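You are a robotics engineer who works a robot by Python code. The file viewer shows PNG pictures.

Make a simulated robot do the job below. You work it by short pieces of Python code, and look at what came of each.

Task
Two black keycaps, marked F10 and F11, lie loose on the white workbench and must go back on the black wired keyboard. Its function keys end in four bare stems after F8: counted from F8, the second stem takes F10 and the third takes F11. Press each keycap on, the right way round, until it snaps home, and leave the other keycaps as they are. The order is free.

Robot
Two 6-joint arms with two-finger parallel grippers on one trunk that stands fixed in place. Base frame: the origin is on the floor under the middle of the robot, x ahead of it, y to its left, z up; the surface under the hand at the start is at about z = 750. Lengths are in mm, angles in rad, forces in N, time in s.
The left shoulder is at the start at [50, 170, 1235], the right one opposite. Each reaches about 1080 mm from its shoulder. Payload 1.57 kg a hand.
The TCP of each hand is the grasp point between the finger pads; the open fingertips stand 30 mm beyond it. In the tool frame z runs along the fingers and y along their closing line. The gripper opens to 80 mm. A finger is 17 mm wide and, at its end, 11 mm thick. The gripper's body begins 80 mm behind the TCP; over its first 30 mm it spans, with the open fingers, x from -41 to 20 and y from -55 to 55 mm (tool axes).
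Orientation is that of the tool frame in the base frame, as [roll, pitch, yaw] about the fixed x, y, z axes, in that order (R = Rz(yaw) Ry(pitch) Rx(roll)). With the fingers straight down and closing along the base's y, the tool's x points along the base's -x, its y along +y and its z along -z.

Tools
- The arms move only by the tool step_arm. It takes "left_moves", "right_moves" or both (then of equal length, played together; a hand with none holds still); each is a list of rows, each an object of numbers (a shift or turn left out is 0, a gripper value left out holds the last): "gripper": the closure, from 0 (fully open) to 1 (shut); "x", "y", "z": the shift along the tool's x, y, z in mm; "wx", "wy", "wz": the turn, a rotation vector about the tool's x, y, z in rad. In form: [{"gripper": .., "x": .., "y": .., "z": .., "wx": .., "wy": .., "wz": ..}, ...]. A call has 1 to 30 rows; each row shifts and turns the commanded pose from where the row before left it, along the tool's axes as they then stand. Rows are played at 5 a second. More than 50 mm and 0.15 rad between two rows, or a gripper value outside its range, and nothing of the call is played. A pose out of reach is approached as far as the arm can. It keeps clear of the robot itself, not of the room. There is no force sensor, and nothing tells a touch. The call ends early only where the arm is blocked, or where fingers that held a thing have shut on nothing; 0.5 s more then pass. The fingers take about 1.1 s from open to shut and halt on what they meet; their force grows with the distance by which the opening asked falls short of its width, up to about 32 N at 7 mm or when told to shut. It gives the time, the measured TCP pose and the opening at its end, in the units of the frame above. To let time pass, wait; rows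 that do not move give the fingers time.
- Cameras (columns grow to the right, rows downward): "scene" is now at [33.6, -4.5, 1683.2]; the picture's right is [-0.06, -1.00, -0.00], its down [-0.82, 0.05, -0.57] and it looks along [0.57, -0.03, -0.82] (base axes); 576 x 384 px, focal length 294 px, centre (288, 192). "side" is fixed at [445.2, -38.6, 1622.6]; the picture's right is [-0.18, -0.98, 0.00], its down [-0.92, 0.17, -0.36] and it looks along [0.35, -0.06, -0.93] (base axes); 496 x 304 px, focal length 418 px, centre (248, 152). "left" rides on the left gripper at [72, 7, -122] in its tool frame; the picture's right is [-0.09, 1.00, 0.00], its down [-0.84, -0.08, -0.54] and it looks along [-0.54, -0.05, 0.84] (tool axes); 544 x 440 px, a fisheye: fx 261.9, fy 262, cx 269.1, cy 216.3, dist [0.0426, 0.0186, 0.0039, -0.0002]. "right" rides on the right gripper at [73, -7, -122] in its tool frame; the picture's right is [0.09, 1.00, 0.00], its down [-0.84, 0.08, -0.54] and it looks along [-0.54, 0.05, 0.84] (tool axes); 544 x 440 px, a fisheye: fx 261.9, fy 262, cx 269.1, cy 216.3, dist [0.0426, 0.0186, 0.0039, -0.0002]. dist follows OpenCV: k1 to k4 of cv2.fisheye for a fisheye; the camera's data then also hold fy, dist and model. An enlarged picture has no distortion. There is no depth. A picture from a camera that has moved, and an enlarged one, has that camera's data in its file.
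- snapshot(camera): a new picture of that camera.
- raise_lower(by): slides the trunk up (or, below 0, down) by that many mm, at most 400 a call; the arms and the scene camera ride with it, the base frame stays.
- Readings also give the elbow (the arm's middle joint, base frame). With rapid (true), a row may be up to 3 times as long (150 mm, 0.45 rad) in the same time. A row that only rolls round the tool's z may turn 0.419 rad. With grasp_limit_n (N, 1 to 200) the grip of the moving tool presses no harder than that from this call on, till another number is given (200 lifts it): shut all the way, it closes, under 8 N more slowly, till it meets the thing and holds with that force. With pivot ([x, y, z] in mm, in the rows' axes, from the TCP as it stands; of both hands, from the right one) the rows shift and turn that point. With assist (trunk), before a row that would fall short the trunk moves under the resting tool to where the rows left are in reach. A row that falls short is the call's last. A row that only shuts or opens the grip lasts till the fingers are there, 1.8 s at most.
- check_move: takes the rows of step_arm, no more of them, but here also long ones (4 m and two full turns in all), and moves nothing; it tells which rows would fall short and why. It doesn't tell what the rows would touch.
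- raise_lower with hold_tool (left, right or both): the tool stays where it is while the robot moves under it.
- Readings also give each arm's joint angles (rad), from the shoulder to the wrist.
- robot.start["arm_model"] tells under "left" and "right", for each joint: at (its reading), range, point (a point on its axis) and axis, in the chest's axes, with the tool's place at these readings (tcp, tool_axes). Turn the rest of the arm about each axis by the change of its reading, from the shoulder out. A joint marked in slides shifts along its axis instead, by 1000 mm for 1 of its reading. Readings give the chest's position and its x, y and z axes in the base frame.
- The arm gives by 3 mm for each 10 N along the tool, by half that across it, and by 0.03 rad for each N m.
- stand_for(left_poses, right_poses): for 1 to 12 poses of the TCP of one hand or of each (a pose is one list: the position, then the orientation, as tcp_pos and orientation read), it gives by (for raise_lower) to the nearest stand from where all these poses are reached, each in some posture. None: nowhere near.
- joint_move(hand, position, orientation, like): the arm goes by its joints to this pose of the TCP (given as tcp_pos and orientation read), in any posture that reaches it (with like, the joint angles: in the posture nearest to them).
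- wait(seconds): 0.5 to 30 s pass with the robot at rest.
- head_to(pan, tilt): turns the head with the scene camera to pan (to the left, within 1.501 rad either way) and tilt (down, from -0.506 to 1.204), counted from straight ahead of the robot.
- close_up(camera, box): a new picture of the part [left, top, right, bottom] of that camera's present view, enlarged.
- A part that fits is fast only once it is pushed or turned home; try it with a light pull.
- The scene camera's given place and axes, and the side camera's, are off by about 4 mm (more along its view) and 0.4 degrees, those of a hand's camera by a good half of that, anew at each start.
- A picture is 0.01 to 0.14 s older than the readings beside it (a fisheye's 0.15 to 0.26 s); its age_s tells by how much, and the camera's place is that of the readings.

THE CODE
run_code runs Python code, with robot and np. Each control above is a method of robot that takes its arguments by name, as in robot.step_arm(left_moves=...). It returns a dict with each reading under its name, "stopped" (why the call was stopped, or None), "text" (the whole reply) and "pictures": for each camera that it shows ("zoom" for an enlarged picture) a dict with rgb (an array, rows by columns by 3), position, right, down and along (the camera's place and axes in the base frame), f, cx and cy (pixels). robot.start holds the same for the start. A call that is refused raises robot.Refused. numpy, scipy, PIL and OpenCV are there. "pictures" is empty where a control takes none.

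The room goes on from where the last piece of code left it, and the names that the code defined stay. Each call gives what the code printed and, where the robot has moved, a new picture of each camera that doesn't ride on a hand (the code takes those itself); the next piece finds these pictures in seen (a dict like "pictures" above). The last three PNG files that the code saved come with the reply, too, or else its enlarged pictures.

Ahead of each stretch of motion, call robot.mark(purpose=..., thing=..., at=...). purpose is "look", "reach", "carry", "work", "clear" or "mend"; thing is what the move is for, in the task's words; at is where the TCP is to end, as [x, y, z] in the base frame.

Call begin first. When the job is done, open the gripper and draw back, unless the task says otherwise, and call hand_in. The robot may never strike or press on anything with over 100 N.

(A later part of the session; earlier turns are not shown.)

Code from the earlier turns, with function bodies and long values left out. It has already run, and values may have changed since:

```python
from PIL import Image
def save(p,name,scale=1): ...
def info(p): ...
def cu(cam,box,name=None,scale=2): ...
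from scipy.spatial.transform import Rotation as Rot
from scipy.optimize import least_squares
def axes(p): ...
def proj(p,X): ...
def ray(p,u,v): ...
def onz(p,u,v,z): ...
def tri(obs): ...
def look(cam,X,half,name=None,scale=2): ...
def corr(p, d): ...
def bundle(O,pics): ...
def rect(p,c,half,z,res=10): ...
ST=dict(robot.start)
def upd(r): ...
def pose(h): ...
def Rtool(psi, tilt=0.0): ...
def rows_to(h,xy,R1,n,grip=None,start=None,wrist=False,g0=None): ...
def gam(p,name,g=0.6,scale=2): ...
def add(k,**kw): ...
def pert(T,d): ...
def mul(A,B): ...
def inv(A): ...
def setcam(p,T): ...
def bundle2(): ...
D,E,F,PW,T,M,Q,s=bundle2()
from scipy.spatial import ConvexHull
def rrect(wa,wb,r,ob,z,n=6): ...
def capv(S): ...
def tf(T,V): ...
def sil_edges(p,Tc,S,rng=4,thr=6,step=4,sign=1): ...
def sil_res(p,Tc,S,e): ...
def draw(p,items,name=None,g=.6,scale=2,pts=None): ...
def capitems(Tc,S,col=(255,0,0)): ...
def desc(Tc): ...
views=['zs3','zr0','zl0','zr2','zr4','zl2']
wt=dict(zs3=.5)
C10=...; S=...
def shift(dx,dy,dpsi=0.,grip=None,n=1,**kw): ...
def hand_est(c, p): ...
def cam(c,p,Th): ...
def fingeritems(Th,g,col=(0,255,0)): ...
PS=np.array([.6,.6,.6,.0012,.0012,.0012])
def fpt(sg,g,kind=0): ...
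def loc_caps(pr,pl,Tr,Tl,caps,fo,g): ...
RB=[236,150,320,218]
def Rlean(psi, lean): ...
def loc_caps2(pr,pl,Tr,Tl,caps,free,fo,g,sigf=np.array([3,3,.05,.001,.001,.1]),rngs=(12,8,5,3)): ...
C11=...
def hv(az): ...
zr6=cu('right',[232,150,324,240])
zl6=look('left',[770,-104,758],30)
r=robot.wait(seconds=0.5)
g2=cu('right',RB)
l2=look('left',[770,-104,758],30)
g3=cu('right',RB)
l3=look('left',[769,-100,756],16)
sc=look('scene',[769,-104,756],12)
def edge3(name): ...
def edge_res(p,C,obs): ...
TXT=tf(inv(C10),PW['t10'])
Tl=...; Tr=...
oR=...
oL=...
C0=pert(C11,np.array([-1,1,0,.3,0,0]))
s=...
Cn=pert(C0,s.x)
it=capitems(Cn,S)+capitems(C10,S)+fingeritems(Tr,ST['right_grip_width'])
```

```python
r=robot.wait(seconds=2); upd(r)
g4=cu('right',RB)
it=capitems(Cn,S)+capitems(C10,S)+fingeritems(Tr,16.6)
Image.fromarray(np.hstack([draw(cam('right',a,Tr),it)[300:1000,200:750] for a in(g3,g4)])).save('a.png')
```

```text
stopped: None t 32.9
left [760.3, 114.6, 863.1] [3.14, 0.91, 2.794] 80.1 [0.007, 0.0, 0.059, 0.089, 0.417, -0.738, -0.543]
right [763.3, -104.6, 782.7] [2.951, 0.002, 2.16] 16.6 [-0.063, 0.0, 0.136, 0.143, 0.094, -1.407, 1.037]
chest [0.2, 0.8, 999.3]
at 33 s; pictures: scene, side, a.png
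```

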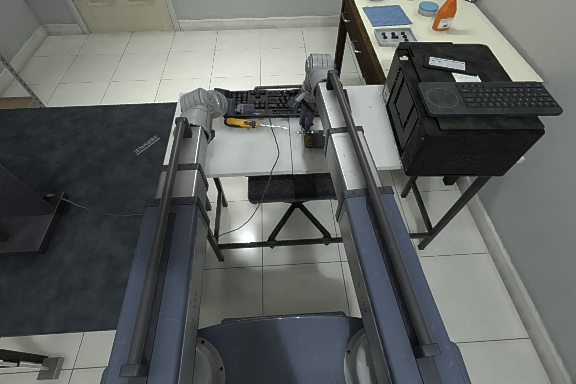

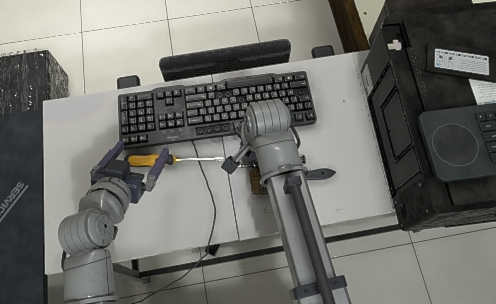

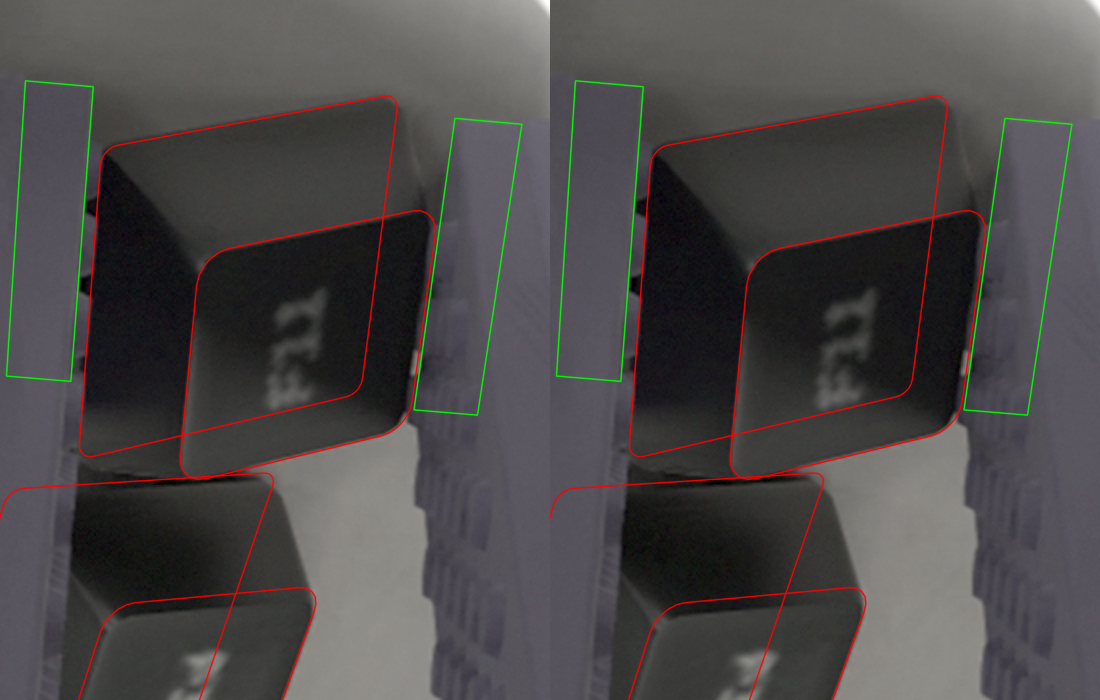

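```python
robot.mark(purpose='mend',thing='F11 keycap',at=[764,-104,788])
r=robot.raise_lower(by=5); upd(r)
g5=cu('right',RB); l5=look('left',[770,-100,760],30)
it=capitems(Cn,S)+fingeritems(Tr,16.6)
Image.fromarray(np.hstack([draw(cam('right',g5,Tr),it)[250:1080,150:800],draw(l5,[])[250:1080,250:950]])).save('a.png')
```

```text
stopped: None t 33.6
left [760.8, 114.6, 868.8] [3.14, 0.91, 2.794] 80.1 [0.007, 0.0, 0.058, 0.089, 0.419, -0.737, -0.543]
right [765.2, -103.5, 786.7] [2.947, 0.0, 2.162] 16.6 [-0.063, 0.0, 0.136, 0.143, 0.099, -1.401, 1.037]
chest [-0.1, -0.3, 1003.6]
at 34 s; pictures: scene, side, a.png
```

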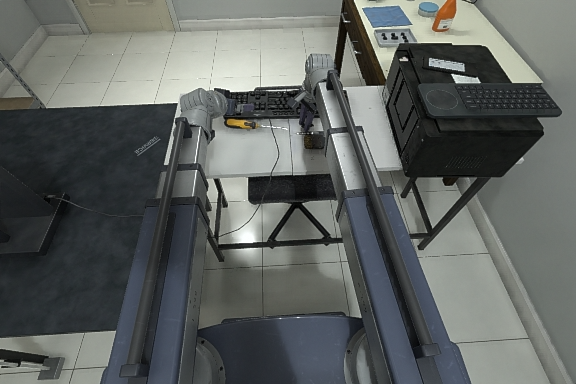

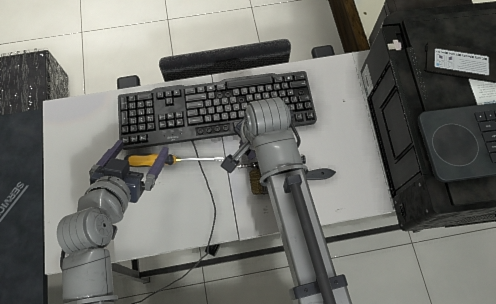

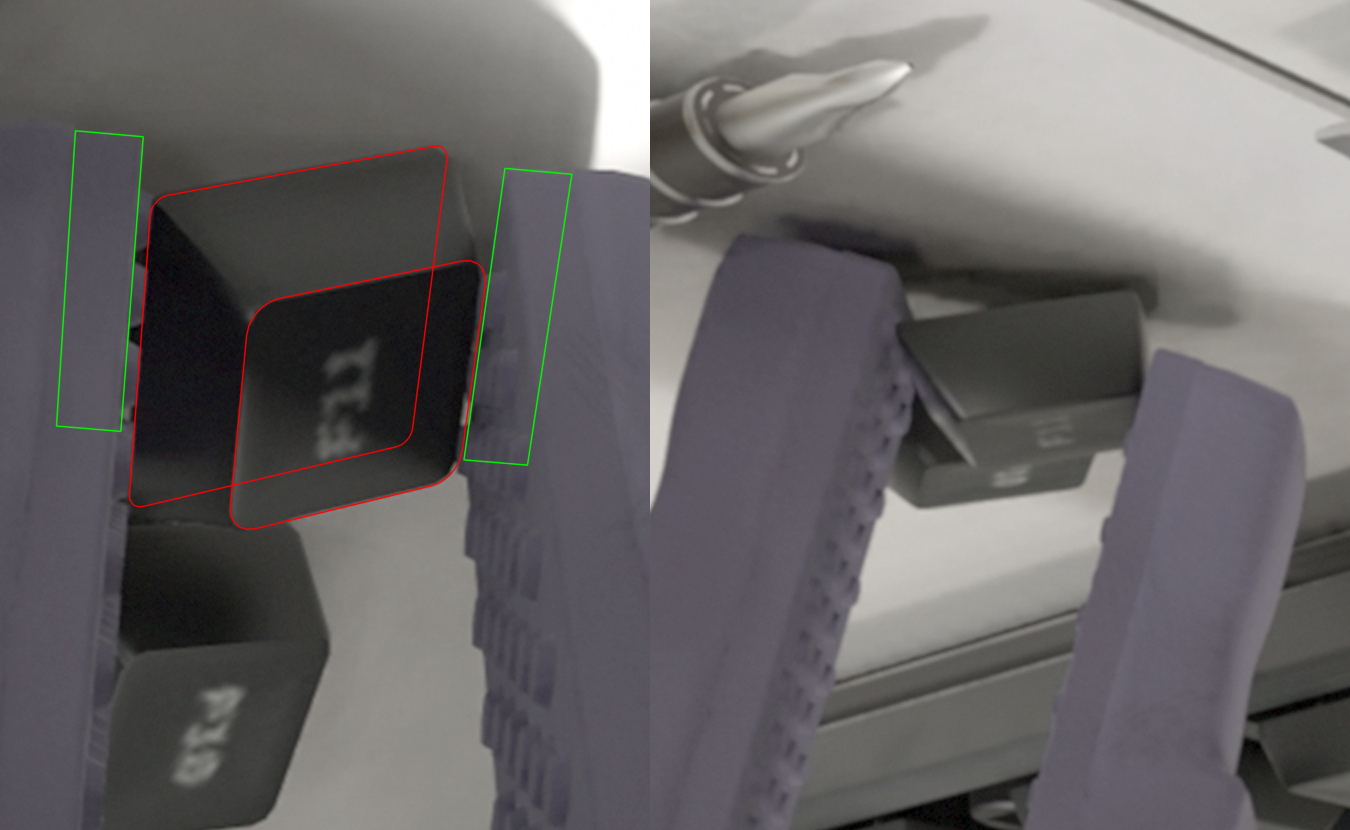

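```python
robot.mark(purpose='mend',thing='F11 keycap',at=[772,-74,783.6])
p0,R0=pose('right')
rr,pr=rows_to('right',p0[:2]+[7,30],R0,4)
r=robot.step_arm(right_moves=rr); upd(r)
r=robot.raise_lower(by=-4.3); upd(r)
r=robot.wait(seconds=0.5)
g5=cu('right',RB); l5=look('left',[776,-80,758],30)
it=capitems(Cn,S)+fingeritems(Tr,16.6)
draw(cam('right',g5,Tr),it,'a.png'); gam(l5,'b.png')
```

```text
stopped: None t 34.6
left [760.9, 114.4, 868.6] [3.14, 0.91, 2.794] 80.1 [0.007, 0.0, 0.058, 0.089, 0.419, -0.737, -0.543]
right [771.9, -73.2, 787.3] [2.947, 0.001, 2.162] 16.6 [-0.106, 0.0, 0.141, 0.148, 0.091, -1.396, 1.079]
chest [-0.0, -0.2, 1003.6]
stopped: None t 35.2
left [760.1, 114.5, 863.6] [3.14, 0.91, 2.794] 80.1 [0.007, 0.0, 0.059, 0.089, 0.419, -0.737, -0.543]
right [773.1, -72.3, 783.3] [2.949, 0.001, 2.162] 16.6 [-0.106, 0.0, 0.141, 0.15, 0.091, -1.398, 1.08]
chest [-0.8, 0.6, 999.2]
at 36 s; pictures: scene, side, a.png, b.png
```

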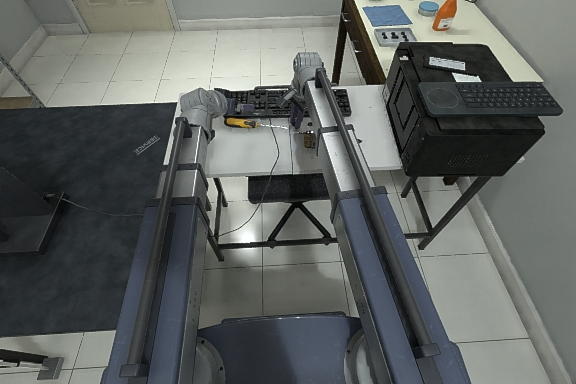

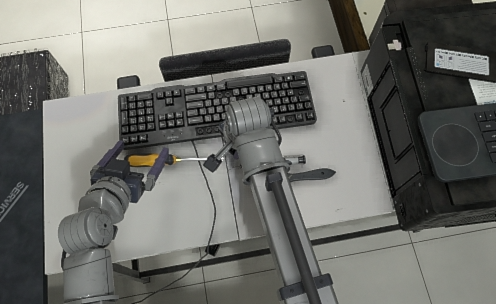

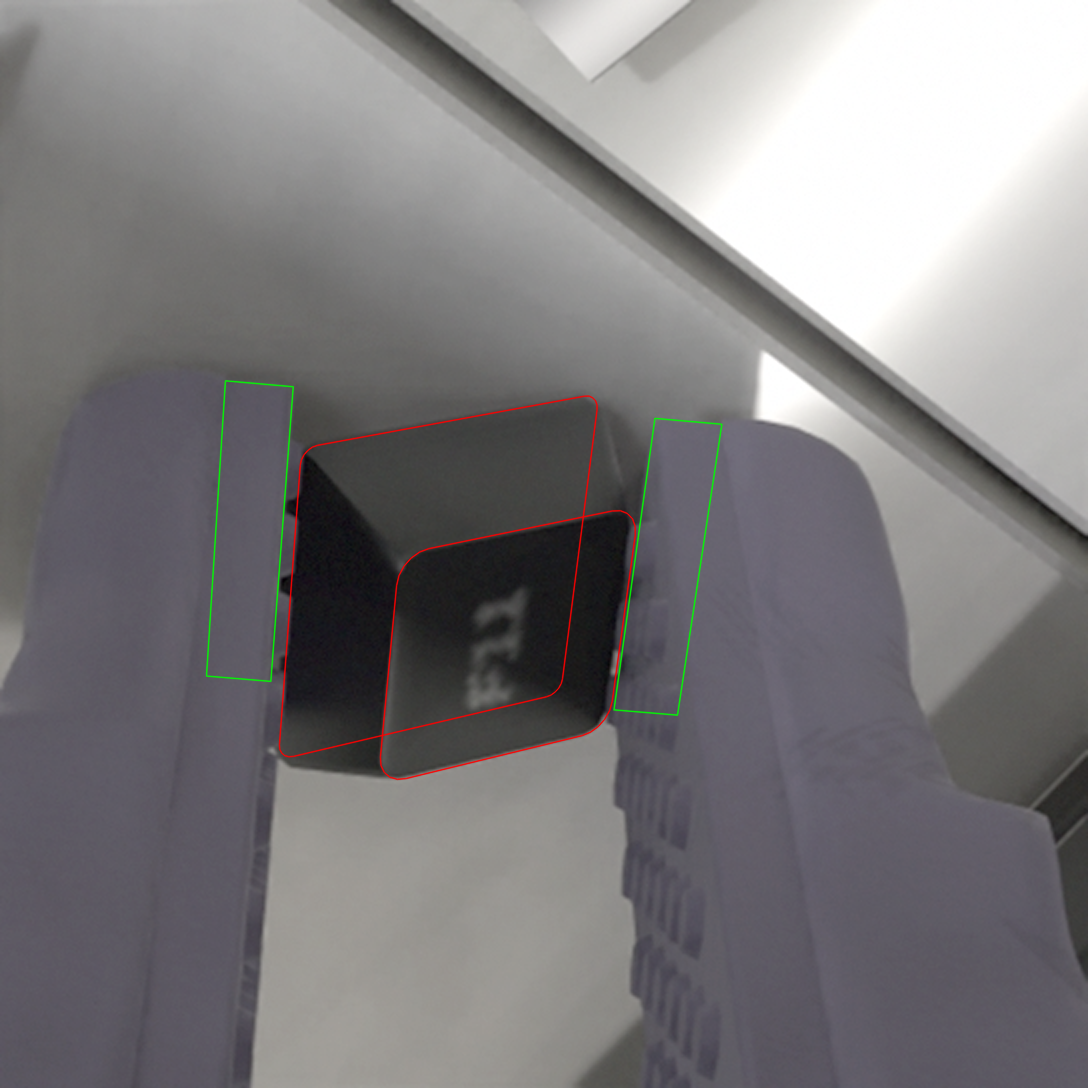

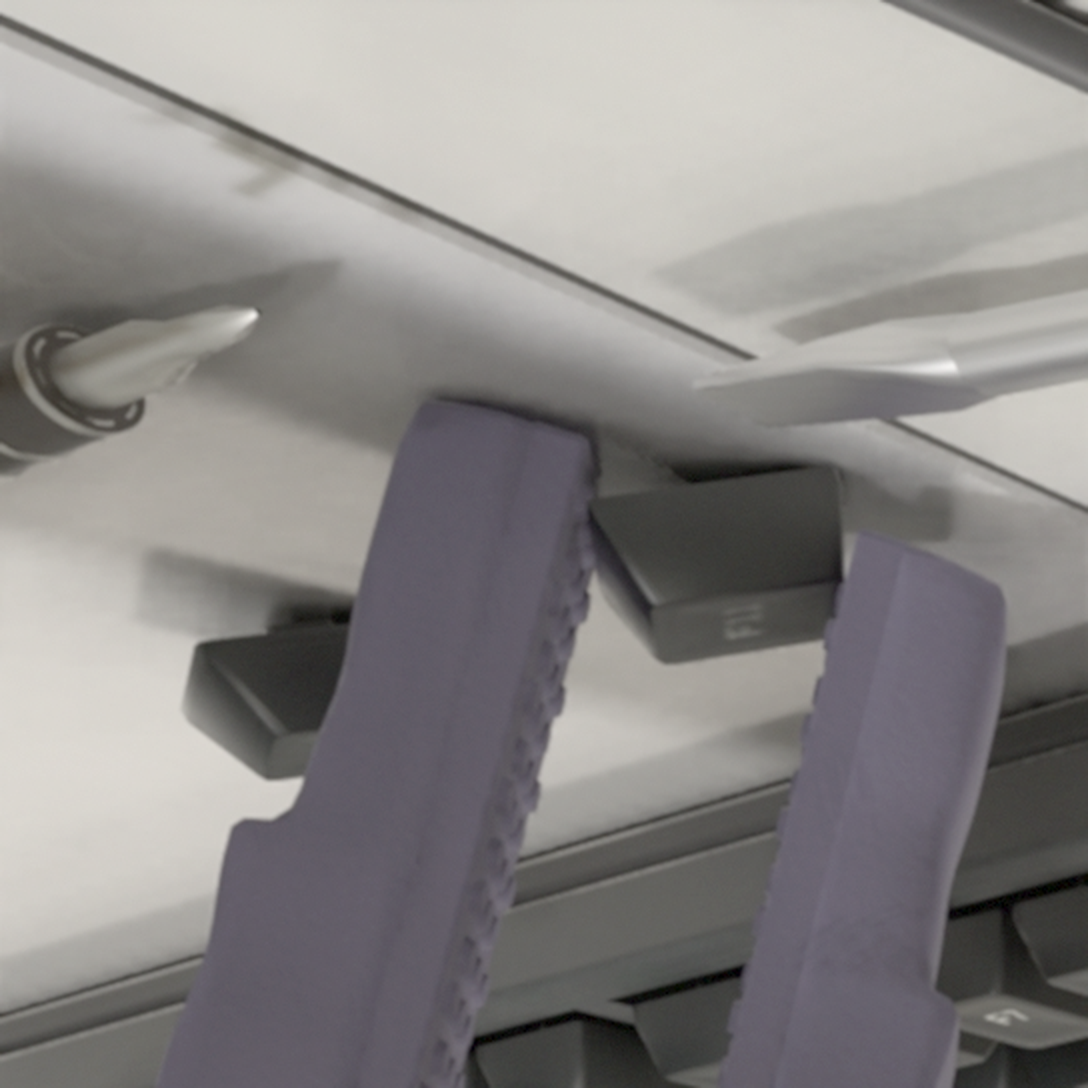

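```python
robot.mark(purpose='clear',thing='F11 keycap',at=[772,-73,803])
r=robot.step_arm(right_moves=[{'gripper':1-24/80}]); upd(r)
r=robot.raise_lower(by=20); upd(r)
R1=Rtool(22.4,22.3); tipc=tf(C10,np.array([0,-4,-1.5])); tcp=tipc-R1[:,2]*F[0]; print(tipc,tcp)
rr,pr=rows_to('right',tcp,R1,20); print(pr)
print(max(np.linalg.norm([q['wx'],q['wy'],q['wz']]) for q in rr))
print(robot.check_move(right_moves=rr)['text'])
zr10=look('right',[776,-95,757],60); zl10=look('left',[776,-95,757],34); gam(zr10,'a.png'); gam(zl10,'b.png')
Tr10=hand_est('right',zr10); Tl10=hand_est('left',zl10)
```

```text
stopped: None t 36.6
left [760.1, 114.7, 863.8] [3.14, 0.91, 2.794] 80.1 [0.007, 0.0, 0.059, 0.089, 0.419, -0.737, -0.543]
right [774.7, -71.1, 783.5] [2.94, 0.002, 2.16] 21.6 [-0.108, 0.0, 0.143, 0.15, 0.091, -1.393, 1.08]
chest [-0.9, 0.8, 999.4]
stopped: None t 37.5
left [759.5, 115.1, 883.2] [3.14, 0.91, 2.794] 80.1 [0.007, 0.0, 0.058, 0.089, 0.419, -0.738, -0.543]
right [772.7, -72.9, 803.4] [2.948, 0.001, 2.159] 23.6 [-0.106, 0.0, 0.141, 0.148, 0.091, -1.398, 1.079]
chest [0.9, 0.6, 1018.8]
[ 771.54 -125.19  753.82] [ 782.02 -120.87  781.44]
[ 782.02 -120.87  815.74]
0.14413252606163776
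every row is in reach
at 38 s; pictures: scene, side, a.png, b.png
```

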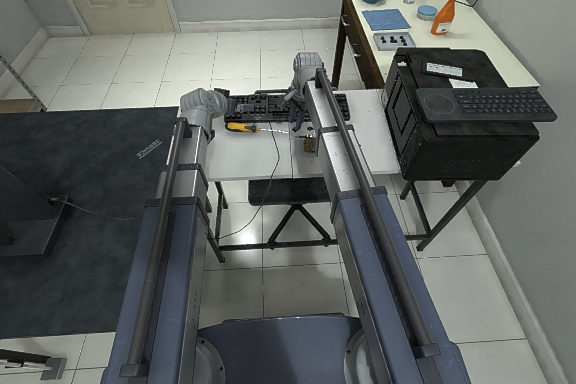

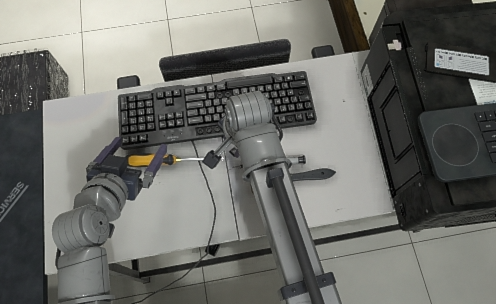

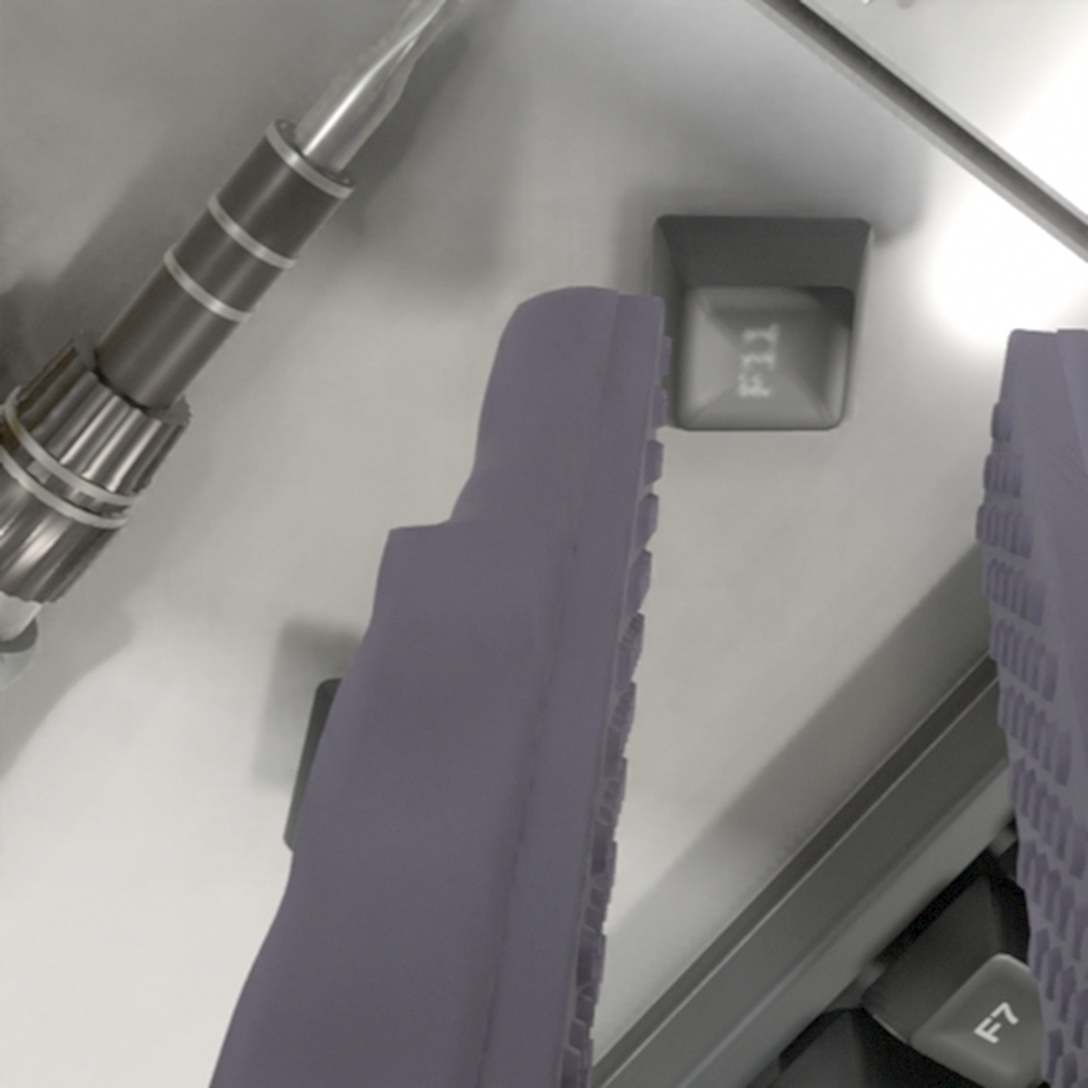

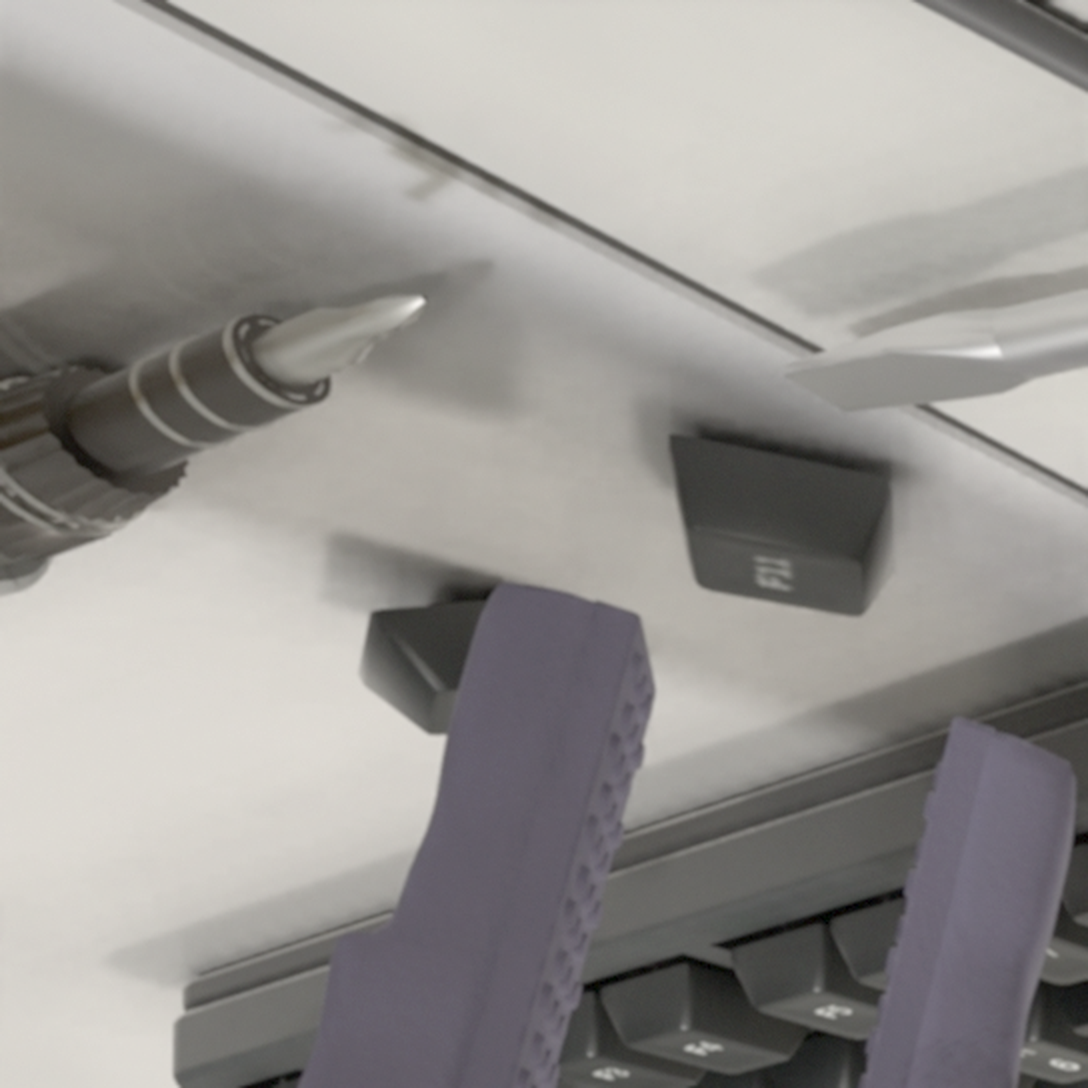

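```python
robot.mark(purpose='reach',thing='F10 keycap',at=[float(v) for v in tcp])
r=robot.step_arm(right_moves=rr); upd(r)
r=robot.raise_lower(by=-20); upd(r)
r=robot.wait(seconds=0.5)
zr11=cu('right',[226,140,330,230]); zl11=look('left',[776,-100,757],34); zr12=look('right',[779,-72,757],45)
pose3={h:pose(h) for h in('left','right')}
Tr=hand_est('right',zr11); Tl=hand_est('left',zl11); print(desc(Tr),desc(Tl))
it=capitems(C10,S)+fingeritems(Tr,ST['right_grip_width'])
draw(cam('right',zr11,Tr),it,'a.png'); gam(zl11,'b.png'); gam(zr12,'c.png')
```

```text
stopped: None t 41.8
left [759.6, 115.0, 883.2] [3.14, 0.91, 2.794] 80.1 [0.007, 0.0, 0.058, 0.089, 0.419, -0.737, -0.543]
right [783.3, -120.3, 815.6] [3.14, 0.388, 0.392] 23.6 [-0.099, 0.0, 0.204, 0.209, -0.119, -1.941, 2.829]
chest [1.1, 0.6, 1018.9]
stopped: None t 42.8
left [760.2, 114.8, 864.1] [3.14, 0.91, 2.794] 80.1 [0.007, 0.0, 0.058, 0.087, 0.419, -0.737, -0.543]
right [782.7, -120.6, 795.3] [-3.141, 0.388, 0.392] 23.6 [-0.099, 0.0, 0.204, 0.209, -0.117, -1.941, 2.827]
chest [0.6, 0.5, 999.8]
(array([ 782.93, -120.71,  796.01]), array([ 22.42,  22.28, 179.96])) (array([760.51, 114.98, 864.17]), array([159.96,  52.12, 179.84]))
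at 43 s; pictures: scene, side, a.png, b.png, c.png
```

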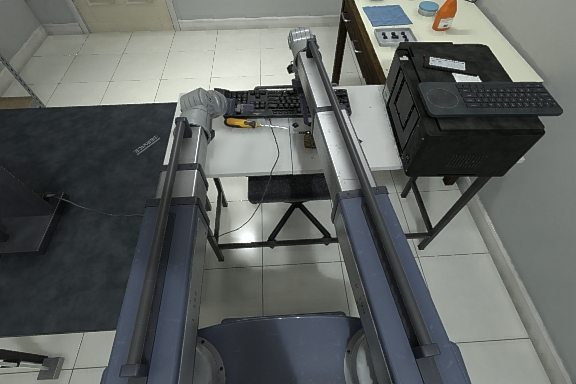

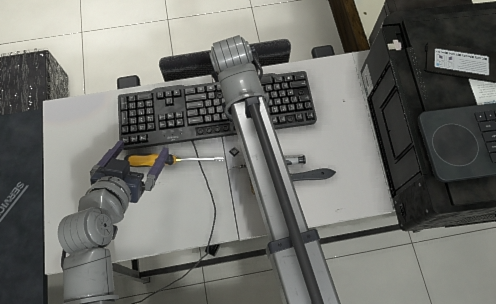

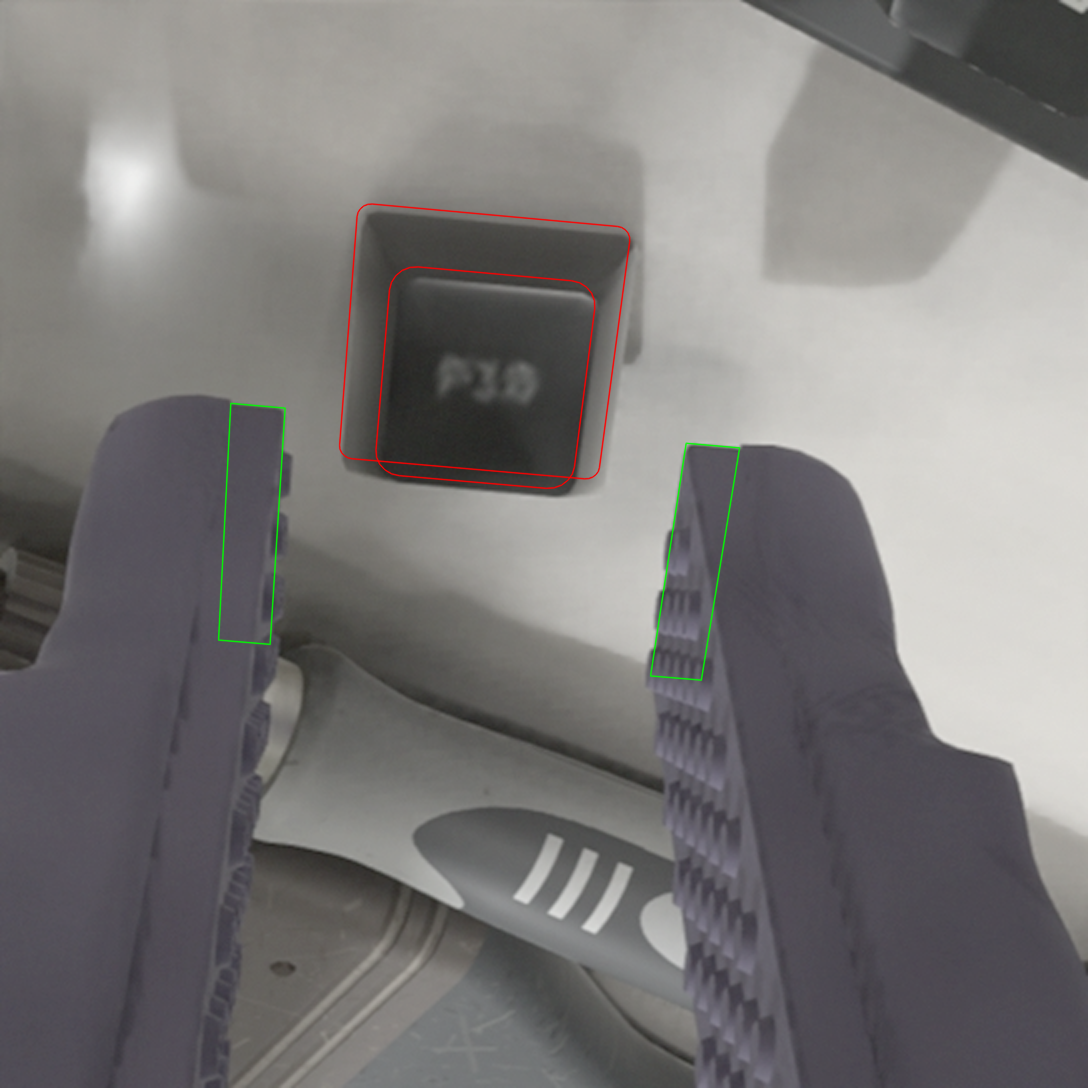

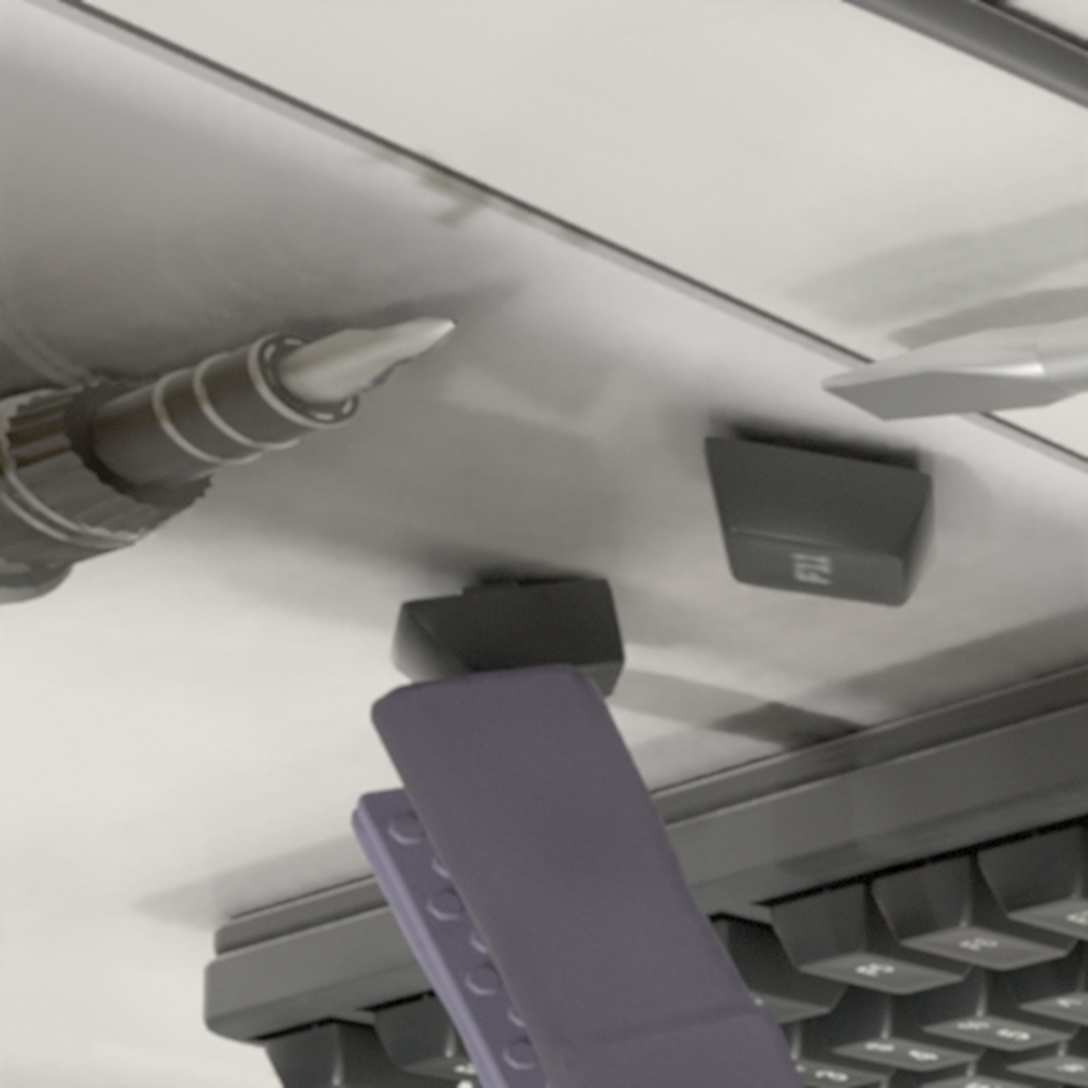

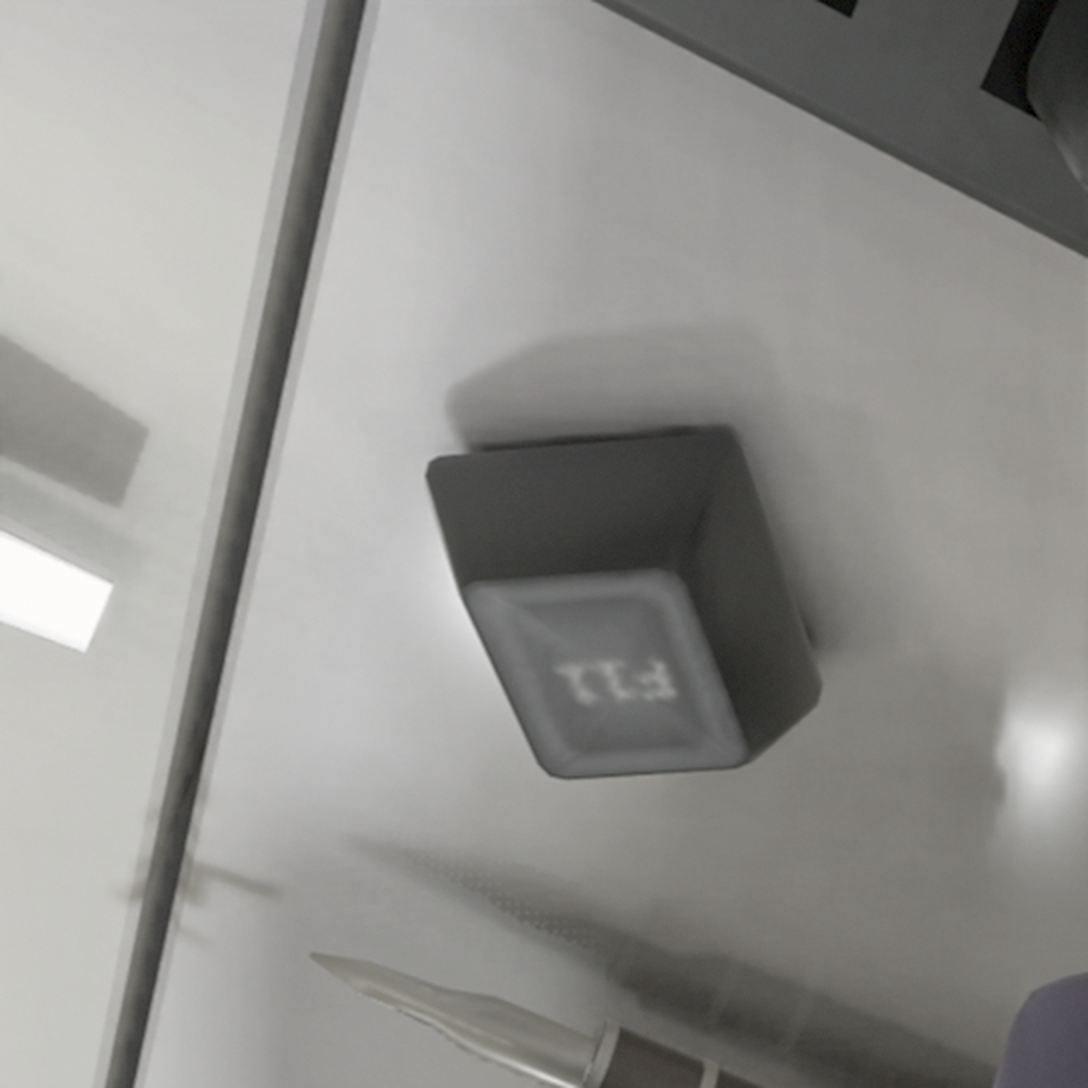

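```python
def capv(S):
    t=rrect(S[2],S[3],S[7],S[4],S[5]); 
    if len(S)>8: t[:,2]+=S[8]*t[:,1]
    return np.vstack([rrect(S[0],S[1],S[6],0,0),t])
def edge3(name):
    lv,ax,sg=name[0],name[1],(1 if name[2]=='+' else -1)
    wa,wb,ob,z=(S[0],S[1],0,0) if lv=='B' else (S[2],S[3],S[4],S[5])
    e=np.array([[sg*wa,ob-wb,z],[sg*wa,ob+wb,z]]) if ax=='a' else np.array([[-wa,ob+sg*wb,z],[wa,ob+sg*wb,z]])
    if lv=='T': e[:,2]+=S[8]*e[:,1]
    return e
S=np.r_[S[:8],0.]
Rz=lambda d:Rot.from_euler('z',d,degrees=True).as_matrix()
CA=(np.array([767.93,-100.44,752.86]),Rz(123.1))
t11=tri([(cam('right',zr12,Tr),617/2,683/2),(cam('left',zl11,Tl),812/2,570/2)]); print(t11)
CB=(np.r_[t11[0][:2]-hv(214)[:2]*1.1,752.86],Rz(124))
Tr0,Tl0=Tr,Tl; CC=[CA,C10,CB]
vw={k:[0,1] for k in views}; vw.update(zr11=[1],zl11=[1,2],zr12=[2])
x=np.r_[np.zeros(12+18+12),S]
def unp(x):
    Tr,Tl=pert(Tr0,x[:6]),pert(Tl0,x[6:12]); Cs=[pert(C,x[12+6*i:18+6*i]) for i,C in enumerate(CC)]
    QQ={k:dict(Q[k],cx=Q[k]['cx']+x[30+2*i],cy=Q[k]['cy']+x[31+2*i]) for i,k in enumerate(views)}
    QQ.update(zr11=cam('right',zr11,Tr),zr12=cam('right',zr12,Tr),zl11=cam('left',zl11,Tl)); return Tr,Tl,Cs,QQ,x[42:]
for rng in(12,7,5,4,3):
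    Tr,Tl,Cs,QQ,Sx=unp(x)
    Ed={(k,j):sil_edges(QQ[k],Cs[j],Sx,rng=rng,thr=4) for k in vw for j in vw[k]}
    def res(x):
        Tr,Tl,Cs,QQ,Sx=unp(x)
        r=[x[:6]/PS,x[6:12]/PS,x[15:17]/.002,x[27:29]/.002,[(x[14]-x[26])/.05],x[30:42]/.5]
        for (k,j),e in Ed.items():
            v=sil_res(QQ[k],Cs[j],Sx,e)*wt.get(k,1); r.append(np.sign(v)*np.sqrt(np.log1p((v/(rng/5))**2))*rng/5)
        for k,n,uv in[('zr12','tip',(309,955)),('zr12','flat',(113,585)),('zl11','tip',(456,322)),('zl11','flat',(884,419))]: r.append((proj(QQ[k],PW[n])[0]-np.array(uv)/2)/1.5)
        return np.concatenate(r)
    s=least_squares(res,x,x_scale=np.r_[PS,PS,np.tile([1,1,1,.05,.05,.05],3),np.ones(20),.05],max_nfev=25); x=s.x
Tr,Tl,Cs,QQ,S=unp(x); print(S,s.fun[-8:]); print([desc(C) for C in Cs],desc(Tr),desc(Tl)); C10,C11=Cs[1],Cs[2]
print('tip in cap',desc(mul(inv(C10),pert(Tr,np.array([0,0,F[0],0,0,0])))))
it=capitems(C10,S)+capitems(C11,S)+fingeritems(Tr,ST['right_grip_width'])
Image.fromarray(np.hstack([draw(QQ['zr11'],it)[150:750,250:750],draw(QQ['zr12'],it)[300:900,380:880],draw(QQ['zl11'],it)[300:900,340:980]])).save('a.png')
```

```text
(array([775.78, -73.38, 760.61]), [np.float64(0.14524628384580424), np.float64(0.1452462838456744)])
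[8.81 8.83 6.51 7.06 0.54 7.62 0.83 1.1  0.02] [-1.42  0.13 -1.06 -1.07  0.07  0.34  0.29 -0.03]
[(array([ 767.93, -100.45,  752.73]), array([123.19,  -0.08,  -0.09])), (array([ 775.35, -123.59,  753.52]), array([-67.89,  -0.  , -24.33])), (array([777.15, -72.34, 752.72]), array([127.54,  -0.03,   0.01]))] (array([ 782.75, -120.34,  795.24]), array([ 22.38,  22.21, 179.91])) (array([760.49, 115.65, 864.53]), array([159.93,  52.12, 179.79]))
tip in cap (array([-0.12, -8.73, 11.51]), array([ 90.25,  -2.12, 179.81]))
at 43 s; pictures: a.png
```

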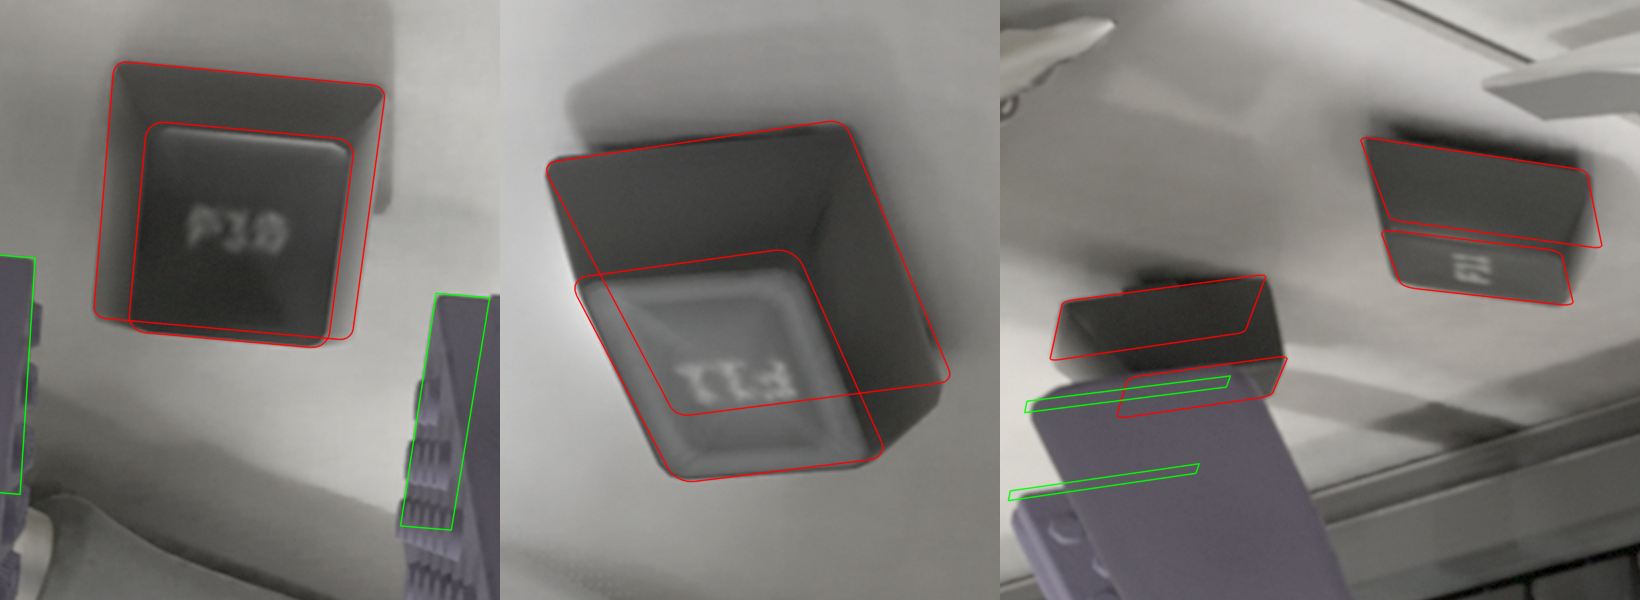

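```python
MO={('zr12',2):{'Bb-':[(445,455),(715,428)],'Ba-':[(741,442),(820,678)],'Tb-':[(485,581),(655,568)],'Ta-':[(683,585),(747,748)],'Tb+':[(570,779),(728,768)],'Ta+':[(468,605),(540,762)],'sil':[(426,478),(819,700),(785,733),(446,542)]},
('zr11',1):{'Bb+':[(378,210),(620,233)],'Ba-':[(362,228),(345,455)],'Ba+':[(635,255),(606,485)],'Tb+':[(415,278),(580,291)],'Tb-':[(395,480),(555,496)],'Ta-':[(399,295),(383,465)],'Ta+':[(597,310),(574,480)],'sil':[(355,472),(592,495)]},
('zr4',0):{'Ba+':[(445,310),(692,331)],'Bb+':[(431,325),(413,545)],'Bb-':[(704,350),(676,570)],'Ta+':[(462,398),(650,414)],'Ta-':[(450,581),(628,594)],'Tb+':[(443,415),(433,565)],'Tb-':[(664,430),(646,578)]}}
x[24:30]=0
for rng in(0,4,3):
    Tr,Tl,Cs,QQ,Sx=unp(x)
    Ed={(k,j):sil_edges(QQ[k],Cs[j],Sx,rng=rng or 3,thr=4) for k in vw for j in vw[k] if rng or k in views}
    def res(x):
        global S
        Tr,Tl,Cs,QQ,S=unp(x)
        r=[x[:6]/PS,x[6:12]/PS,x[15:17]/.002,x[27:29]/.002,[(x[14]-x[26])/.05],x[30:42]/.5]
        for (k,j),e in Ed.items():
            v=sil_res(QQ[k],Cs[j],S,e)*wt.get(k,1); r.append(np.sign(v)*np.sqrt(np.log1p((v/.8)**2))*.5)
        for (k,j),o in MO.items(): r.append(edge_res(QQ[k],Cs[j],o))
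        for k,n,uv in[('zr12','tip',(309,955)),('zr12','flat',(113,585)),('zl11','tip',(456,322)),('zl11','flat',(884,419))]: r.append((proj(QQ[k],PW[n])[0]-np.array(uv)/2)/1.5)
        return np.concatenate(r)
    s=least_squares(res,x,x_scale=np.r_[PS,PS,np.tile([1,1,1,.05,.05,.05],3),np.ones(20),.05],max_nfev=25); x=s.x
Tr,Tl,Cs,QQ,S=unp(x); print(S,S[8]*57,s.fun[-68:]); print([desc(C) for C in Cs],desc(Tr),desc(Tl)); C10,C11=Cs[1],Cs[2]
print('tip in cap',desc(mul(inv(C10),pert(Tr,np.array([0,0,F[0],0,0,0])))))
it=capitems(C10,S)+capitems(C11,S)+fingeritems(Tr,ST['right_grip_width'])
Image.fromarray(np.hstack([draw(QQ['zr11'],it)[150:750,250:750],draw(QQ['zr12'],it)[300:900,380:880],draw(QQ['zl11'],it)[300:900,340:980]])).save('a.png')
gam(look('left',[775,-123,753],10),'b.png',.4)
```

```text
[ 8.87  8.88  6.27  6.9   0.64  7.8   0.77  0.85 -0.  ] -0.23222769560526657 [-0.22 -0.17 -0.15 -0.12 -0.06 -0.05 -0.01  0.02  0.06  0.05  0.1   0.14
  0.18  0.23 -1.04 -1.51  1.88 -1.25 -0.6   0.56 -0.66 -1.4  -0.97 -0.14
  2.16  0.27  1.74  2.07  1.43 -0.19  1.14  1.27  0.2  -0.71  0.02 -1.34
 -1.34 -0.    1.02  0.29 -0.21  0.03  0.97  1.26  1.    1.83  0.2  -0.29
 -0.55 -0.39  1.33  0.38  0.16 -0.23  0.13 -1.07  0.78 -0.57  1.25  0.63
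 -1.12  0.   -0.66 -1.   -0.32  0.16  0.14 -0.16]
[(array([ 767.9 , -100.48,  752.84]), array([123.19,  -0.03,  -0.04])), (array([ 775.42, -123.58,  753.61]), array([-67.85,  -0.13, -23.96])), (array([776.92, -72.27, 752.83]), array([124.73,   0.01,   0.03]))] (array([ 782.9 , -120.32,  795.3 ]), array([ 22.41,  22.26, 179.97])) (array([760.75, 115.4 , 864.32]), array([159.94,  52.13, 179.82]))
tip in cap (array([-0.1 , -8.59, 11.57]), array([ 90.29,  -1.7 , 179.98]))
at 43 s; pictures: a.png, b.png
```

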